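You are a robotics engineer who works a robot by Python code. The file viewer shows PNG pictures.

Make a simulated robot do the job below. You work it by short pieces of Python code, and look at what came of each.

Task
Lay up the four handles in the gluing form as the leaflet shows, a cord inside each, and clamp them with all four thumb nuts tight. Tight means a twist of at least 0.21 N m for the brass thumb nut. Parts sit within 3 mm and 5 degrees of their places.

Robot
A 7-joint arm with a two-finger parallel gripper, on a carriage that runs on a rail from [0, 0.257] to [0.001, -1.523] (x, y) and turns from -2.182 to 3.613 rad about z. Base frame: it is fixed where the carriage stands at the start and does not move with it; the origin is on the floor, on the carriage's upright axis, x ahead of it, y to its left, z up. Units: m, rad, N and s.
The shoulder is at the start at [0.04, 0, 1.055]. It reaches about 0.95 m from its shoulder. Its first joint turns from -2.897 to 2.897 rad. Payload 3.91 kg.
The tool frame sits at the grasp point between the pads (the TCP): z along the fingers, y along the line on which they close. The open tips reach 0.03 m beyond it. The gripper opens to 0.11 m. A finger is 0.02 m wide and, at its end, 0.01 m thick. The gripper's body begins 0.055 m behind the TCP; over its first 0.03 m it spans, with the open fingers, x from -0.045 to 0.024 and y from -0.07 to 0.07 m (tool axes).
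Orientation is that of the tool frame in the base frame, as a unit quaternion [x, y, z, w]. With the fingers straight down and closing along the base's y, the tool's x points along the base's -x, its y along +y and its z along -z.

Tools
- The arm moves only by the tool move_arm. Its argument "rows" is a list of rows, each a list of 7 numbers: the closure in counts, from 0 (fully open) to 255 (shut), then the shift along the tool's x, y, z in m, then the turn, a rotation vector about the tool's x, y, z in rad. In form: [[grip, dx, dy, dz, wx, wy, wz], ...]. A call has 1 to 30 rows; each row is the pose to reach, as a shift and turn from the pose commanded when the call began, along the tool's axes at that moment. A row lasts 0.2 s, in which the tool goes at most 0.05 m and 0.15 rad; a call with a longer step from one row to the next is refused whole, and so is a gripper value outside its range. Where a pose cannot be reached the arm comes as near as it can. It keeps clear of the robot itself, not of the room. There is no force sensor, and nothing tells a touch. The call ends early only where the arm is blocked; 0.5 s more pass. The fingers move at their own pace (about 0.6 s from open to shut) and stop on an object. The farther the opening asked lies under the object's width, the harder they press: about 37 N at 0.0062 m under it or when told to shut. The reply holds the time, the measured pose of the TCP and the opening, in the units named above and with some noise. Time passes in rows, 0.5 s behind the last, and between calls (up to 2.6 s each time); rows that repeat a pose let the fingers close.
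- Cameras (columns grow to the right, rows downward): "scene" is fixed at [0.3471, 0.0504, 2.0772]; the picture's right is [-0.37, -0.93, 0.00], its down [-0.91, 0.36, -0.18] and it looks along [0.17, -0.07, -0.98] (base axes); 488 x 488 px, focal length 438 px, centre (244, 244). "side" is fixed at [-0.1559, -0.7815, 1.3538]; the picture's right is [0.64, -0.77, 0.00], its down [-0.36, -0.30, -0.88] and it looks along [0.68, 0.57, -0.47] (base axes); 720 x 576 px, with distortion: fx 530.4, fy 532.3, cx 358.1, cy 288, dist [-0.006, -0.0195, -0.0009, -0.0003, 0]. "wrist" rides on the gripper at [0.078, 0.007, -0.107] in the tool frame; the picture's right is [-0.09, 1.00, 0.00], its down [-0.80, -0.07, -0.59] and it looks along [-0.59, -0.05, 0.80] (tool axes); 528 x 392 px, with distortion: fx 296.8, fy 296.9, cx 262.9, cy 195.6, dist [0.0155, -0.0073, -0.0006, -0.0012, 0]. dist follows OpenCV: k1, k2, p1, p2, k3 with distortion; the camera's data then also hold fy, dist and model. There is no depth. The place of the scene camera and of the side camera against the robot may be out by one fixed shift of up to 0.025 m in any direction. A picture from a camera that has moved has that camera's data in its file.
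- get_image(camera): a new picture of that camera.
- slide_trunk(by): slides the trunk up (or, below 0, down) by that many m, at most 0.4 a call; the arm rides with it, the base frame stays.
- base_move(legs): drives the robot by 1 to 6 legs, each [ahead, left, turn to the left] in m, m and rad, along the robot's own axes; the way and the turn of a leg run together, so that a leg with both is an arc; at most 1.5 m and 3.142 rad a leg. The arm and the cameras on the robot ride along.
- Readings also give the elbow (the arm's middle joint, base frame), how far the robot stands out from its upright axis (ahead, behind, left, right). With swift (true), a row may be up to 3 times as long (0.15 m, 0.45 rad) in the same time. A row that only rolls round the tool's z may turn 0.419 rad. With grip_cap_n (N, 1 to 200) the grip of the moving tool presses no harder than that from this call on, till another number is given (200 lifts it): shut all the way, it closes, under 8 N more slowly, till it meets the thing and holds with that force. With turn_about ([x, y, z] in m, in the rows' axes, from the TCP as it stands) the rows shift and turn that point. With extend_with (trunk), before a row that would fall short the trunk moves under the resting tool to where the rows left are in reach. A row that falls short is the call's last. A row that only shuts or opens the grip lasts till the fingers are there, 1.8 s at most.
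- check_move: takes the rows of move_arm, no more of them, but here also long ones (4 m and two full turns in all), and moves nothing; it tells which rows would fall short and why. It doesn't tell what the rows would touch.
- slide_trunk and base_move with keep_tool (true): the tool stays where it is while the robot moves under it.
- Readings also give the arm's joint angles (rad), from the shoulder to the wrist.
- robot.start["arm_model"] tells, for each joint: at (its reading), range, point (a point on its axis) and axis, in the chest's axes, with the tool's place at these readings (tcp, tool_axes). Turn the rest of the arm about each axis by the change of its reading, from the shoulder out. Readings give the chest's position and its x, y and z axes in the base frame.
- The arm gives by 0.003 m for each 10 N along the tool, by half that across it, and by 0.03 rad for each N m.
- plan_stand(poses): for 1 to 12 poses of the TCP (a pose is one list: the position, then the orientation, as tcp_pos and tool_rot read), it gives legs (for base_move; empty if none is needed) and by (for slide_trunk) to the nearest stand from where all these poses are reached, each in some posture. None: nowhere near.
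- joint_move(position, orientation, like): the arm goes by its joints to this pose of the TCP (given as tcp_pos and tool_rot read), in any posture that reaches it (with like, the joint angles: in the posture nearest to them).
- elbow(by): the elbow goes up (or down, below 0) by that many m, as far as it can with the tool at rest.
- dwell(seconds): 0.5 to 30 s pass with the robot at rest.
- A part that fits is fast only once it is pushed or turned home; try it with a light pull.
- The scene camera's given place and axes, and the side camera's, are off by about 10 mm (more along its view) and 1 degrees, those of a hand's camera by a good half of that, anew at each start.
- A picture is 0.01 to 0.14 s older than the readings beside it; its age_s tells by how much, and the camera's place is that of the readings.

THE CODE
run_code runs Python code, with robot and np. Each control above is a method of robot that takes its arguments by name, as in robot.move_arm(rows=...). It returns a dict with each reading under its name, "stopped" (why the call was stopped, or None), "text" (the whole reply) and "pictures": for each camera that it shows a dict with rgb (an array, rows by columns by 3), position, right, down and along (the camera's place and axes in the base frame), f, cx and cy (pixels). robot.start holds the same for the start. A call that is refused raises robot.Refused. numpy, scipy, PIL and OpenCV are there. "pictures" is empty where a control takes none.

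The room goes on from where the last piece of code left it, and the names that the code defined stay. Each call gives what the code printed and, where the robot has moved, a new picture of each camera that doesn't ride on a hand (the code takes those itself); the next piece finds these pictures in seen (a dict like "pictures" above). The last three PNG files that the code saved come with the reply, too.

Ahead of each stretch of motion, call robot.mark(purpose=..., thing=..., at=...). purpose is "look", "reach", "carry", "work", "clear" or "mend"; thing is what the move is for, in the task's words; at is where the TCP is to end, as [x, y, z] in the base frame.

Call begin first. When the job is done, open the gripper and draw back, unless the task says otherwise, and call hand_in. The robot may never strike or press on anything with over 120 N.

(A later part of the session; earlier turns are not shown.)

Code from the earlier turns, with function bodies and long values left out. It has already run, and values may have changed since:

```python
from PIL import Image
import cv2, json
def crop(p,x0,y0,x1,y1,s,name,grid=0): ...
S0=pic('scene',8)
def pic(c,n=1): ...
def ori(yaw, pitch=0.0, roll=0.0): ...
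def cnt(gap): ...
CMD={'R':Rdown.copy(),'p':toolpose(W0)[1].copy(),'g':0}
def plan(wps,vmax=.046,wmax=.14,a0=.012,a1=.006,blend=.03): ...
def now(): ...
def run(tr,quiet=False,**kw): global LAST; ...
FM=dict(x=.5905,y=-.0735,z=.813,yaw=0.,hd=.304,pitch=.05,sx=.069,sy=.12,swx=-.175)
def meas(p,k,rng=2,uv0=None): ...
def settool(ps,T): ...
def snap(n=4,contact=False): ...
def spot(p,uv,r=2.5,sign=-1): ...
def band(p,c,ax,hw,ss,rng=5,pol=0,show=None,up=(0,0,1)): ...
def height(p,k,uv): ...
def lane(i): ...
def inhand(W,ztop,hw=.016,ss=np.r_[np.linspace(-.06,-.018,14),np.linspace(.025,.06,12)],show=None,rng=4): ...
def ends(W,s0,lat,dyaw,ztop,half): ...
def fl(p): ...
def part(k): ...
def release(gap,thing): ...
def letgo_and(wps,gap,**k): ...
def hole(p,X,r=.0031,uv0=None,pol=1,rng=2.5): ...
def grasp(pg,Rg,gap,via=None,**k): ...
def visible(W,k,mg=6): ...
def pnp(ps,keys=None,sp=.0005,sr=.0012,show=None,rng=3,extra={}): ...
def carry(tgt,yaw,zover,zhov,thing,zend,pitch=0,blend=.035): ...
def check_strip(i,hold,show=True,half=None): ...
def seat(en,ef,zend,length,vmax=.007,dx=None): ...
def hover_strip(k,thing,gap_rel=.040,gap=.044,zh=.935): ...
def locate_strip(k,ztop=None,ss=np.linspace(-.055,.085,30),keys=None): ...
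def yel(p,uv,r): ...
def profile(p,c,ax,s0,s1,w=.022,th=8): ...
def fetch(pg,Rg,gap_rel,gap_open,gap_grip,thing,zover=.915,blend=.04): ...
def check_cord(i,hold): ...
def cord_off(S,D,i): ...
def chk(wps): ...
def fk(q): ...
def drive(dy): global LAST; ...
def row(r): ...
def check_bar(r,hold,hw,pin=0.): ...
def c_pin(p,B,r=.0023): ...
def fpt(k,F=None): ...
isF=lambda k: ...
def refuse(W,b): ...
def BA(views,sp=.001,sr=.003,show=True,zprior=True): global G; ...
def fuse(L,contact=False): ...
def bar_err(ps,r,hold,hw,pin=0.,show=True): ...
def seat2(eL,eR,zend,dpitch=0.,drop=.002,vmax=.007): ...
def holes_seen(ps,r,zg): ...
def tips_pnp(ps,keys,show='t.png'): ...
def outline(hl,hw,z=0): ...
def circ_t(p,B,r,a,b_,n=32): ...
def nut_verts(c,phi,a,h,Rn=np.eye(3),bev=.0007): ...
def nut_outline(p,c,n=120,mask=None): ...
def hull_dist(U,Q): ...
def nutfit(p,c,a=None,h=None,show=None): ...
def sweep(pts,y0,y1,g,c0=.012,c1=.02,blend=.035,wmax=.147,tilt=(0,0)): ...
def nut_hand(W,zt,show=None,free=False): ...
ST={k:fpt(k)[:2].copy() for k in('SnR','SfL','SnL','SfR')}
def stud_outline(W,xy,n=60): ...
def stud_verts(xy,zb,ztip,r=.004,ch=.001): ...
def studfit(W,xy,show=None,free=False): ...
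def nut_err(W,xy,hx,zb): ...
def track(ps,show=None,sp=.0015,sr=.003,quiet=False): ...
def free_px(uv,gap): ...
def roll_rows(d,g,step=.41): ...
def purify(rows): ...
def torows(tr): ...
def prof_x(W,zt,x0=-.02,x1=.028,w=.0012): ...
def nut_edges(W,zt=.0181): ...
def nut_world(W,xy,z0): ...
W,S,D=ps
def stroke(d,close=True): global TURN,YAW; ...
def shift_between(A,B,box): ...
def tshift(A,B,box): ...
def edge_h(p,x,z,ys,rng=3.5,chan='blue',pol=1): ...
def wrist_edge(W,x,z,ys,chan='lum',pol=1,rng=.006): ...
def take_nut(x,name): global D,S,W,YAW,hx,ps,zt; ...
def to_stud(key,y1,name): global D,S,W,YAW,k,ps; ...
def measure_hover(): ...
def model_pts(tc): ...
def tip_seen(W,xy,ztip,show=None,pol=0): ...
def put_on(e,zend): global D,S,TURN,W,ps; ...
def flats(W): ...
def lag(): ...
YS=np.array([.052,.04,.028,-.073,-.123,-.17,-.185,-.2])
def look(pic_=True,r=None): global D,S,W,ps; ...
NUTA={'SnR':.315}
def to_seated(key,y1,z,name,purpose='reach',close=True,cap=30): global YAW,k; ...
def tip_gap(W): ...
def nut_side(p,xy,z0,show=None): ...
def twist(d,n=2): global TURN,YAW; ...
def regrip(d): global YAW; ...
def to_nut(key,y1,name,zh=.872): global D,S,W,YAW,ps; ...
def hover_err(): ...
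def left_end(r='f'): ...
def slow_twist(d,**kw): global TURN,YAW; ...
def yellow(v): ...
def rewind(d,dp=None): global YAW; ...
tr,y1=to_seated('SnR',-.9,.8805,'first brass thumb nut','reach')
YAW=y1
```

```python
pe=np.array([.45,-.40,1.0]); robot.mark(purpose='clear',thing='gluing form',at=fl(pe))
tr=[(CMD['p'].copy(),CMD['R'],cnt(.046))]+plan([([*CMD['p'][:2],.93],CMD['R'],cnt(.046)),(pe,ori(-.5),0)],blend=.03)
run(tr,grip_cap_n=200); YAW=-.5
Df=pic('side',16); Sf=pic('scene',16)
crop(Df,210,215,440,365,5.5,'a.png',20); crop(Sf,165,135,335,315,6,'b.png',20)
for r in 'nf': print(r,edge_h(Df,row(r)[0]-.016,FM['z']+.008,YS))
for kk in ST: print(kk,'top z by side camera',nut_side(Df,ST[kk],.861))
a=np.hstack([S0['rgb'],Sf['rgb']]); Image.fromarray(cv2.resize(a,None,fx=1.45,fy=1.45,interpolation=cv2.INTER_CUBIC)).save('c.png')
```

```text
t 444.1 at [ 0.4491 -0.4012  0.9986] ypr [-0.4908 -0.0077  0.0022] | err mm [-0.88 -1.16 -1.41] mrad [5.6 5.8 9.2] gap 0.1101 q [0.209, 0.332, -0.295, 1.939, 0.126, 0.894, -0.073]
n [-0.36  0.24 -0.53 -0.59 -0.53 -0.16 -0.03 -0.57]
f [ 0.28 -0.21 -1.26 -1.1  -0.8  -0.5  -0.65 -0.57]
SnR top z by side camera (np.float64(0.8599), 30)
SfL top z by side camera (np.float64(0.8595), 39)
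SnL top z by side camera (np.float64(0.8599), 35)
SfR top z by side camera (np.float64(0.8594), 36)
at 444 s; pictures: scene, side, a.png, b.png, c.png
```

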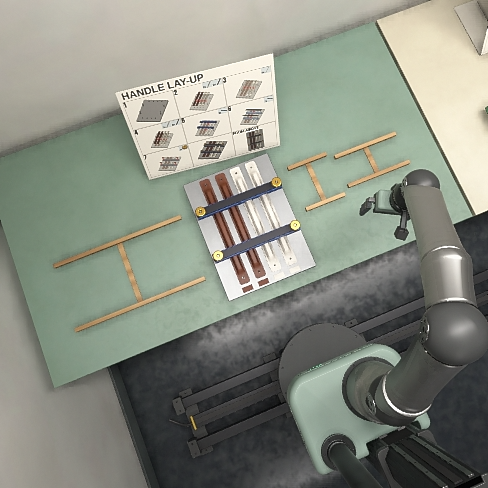

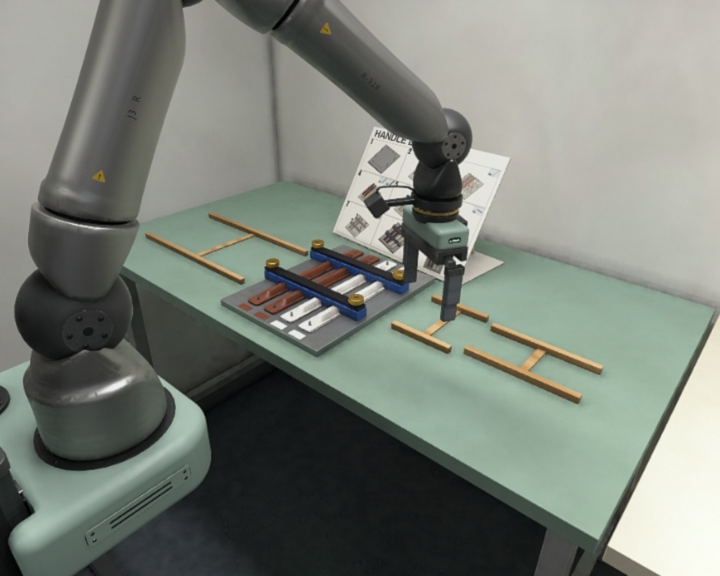

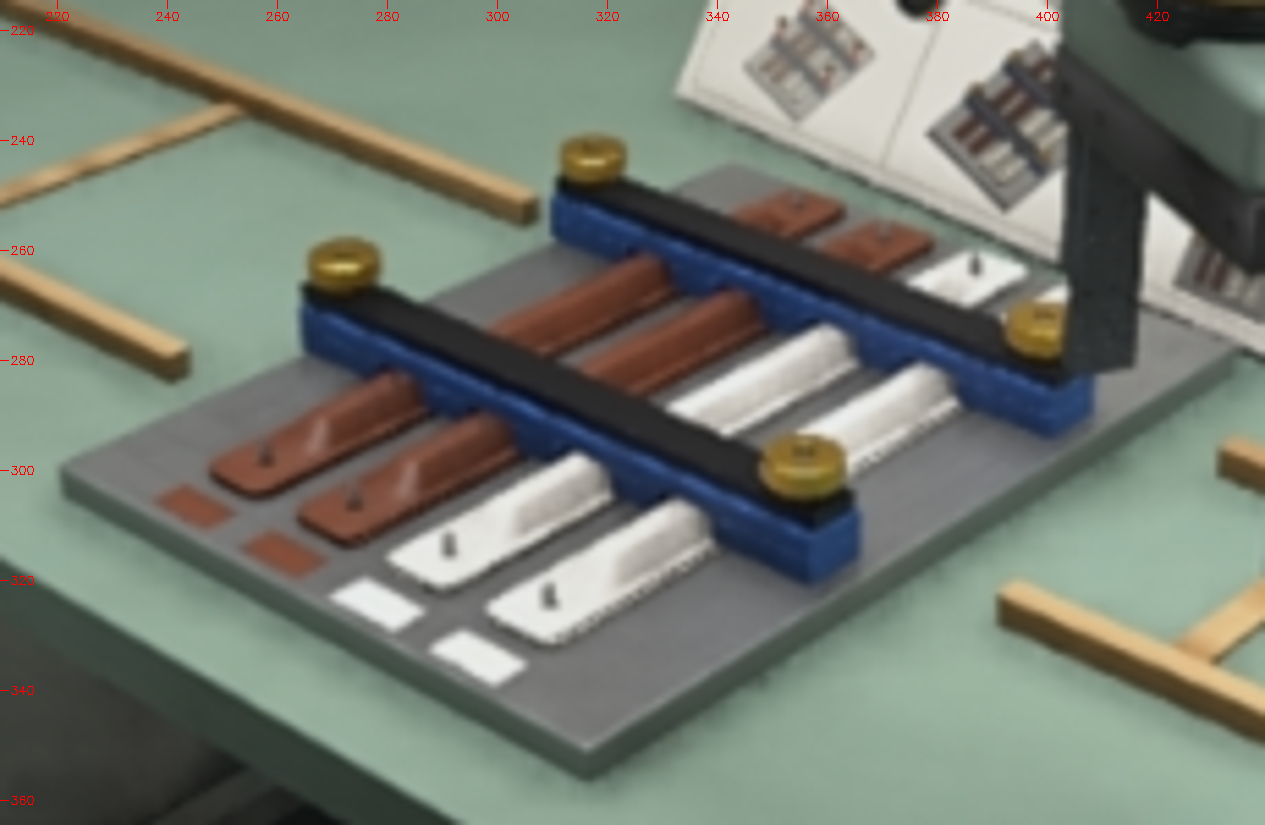

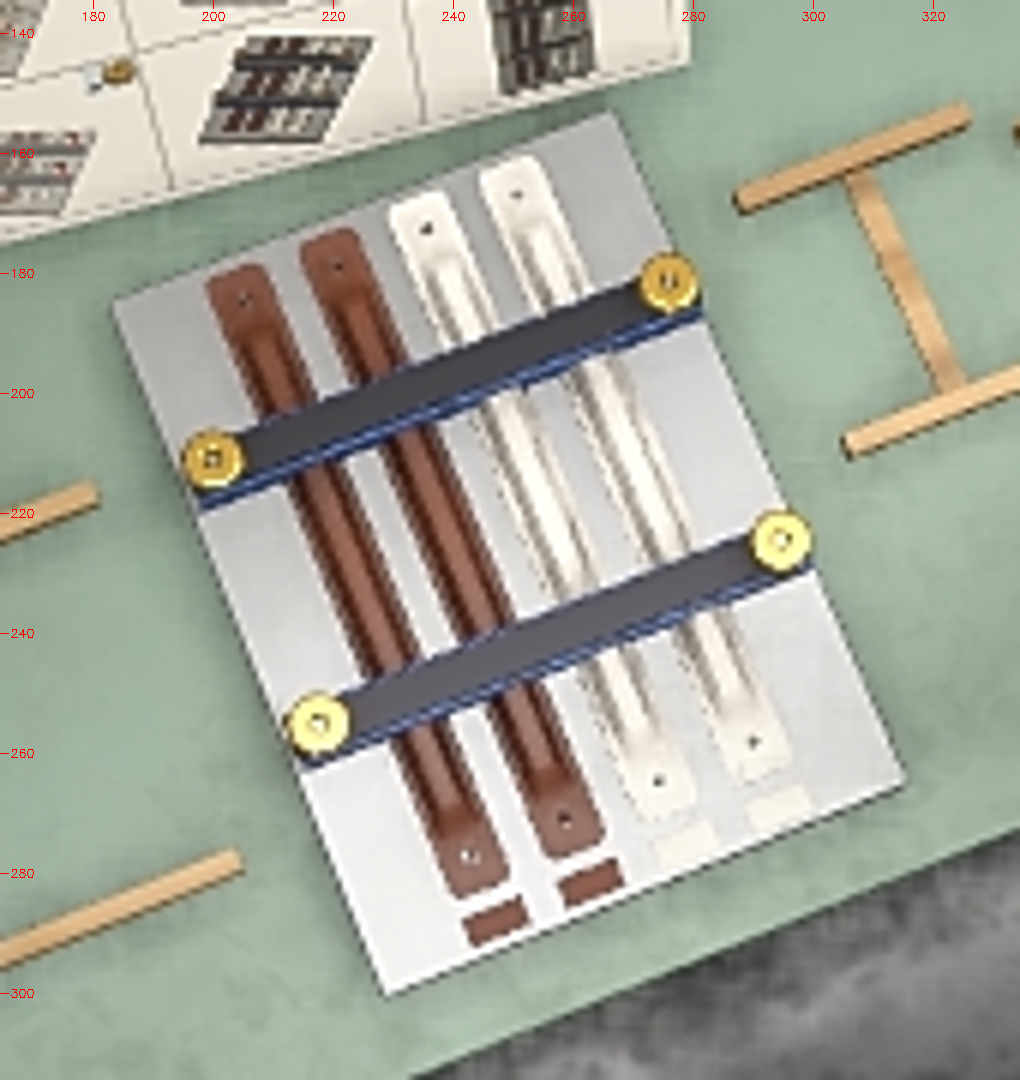

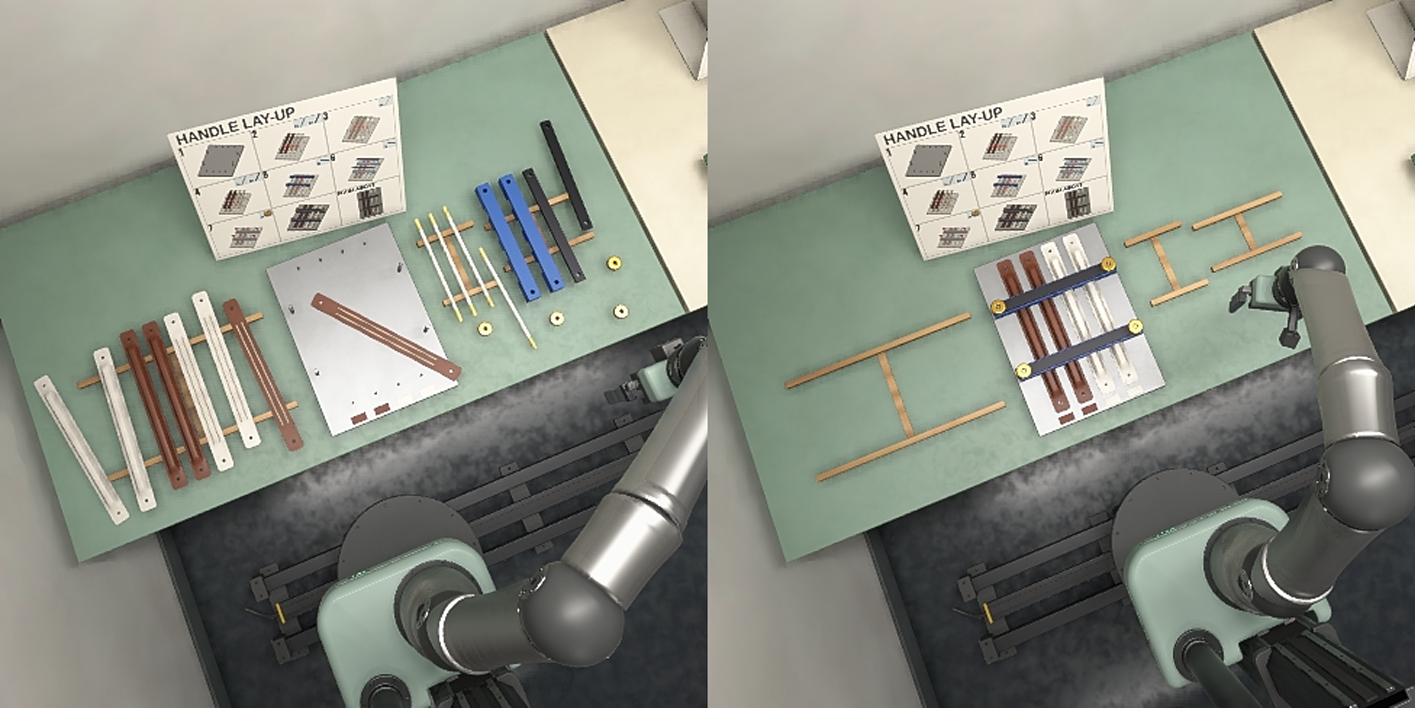

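Request:
hand_in()

```text
Handed in.
```

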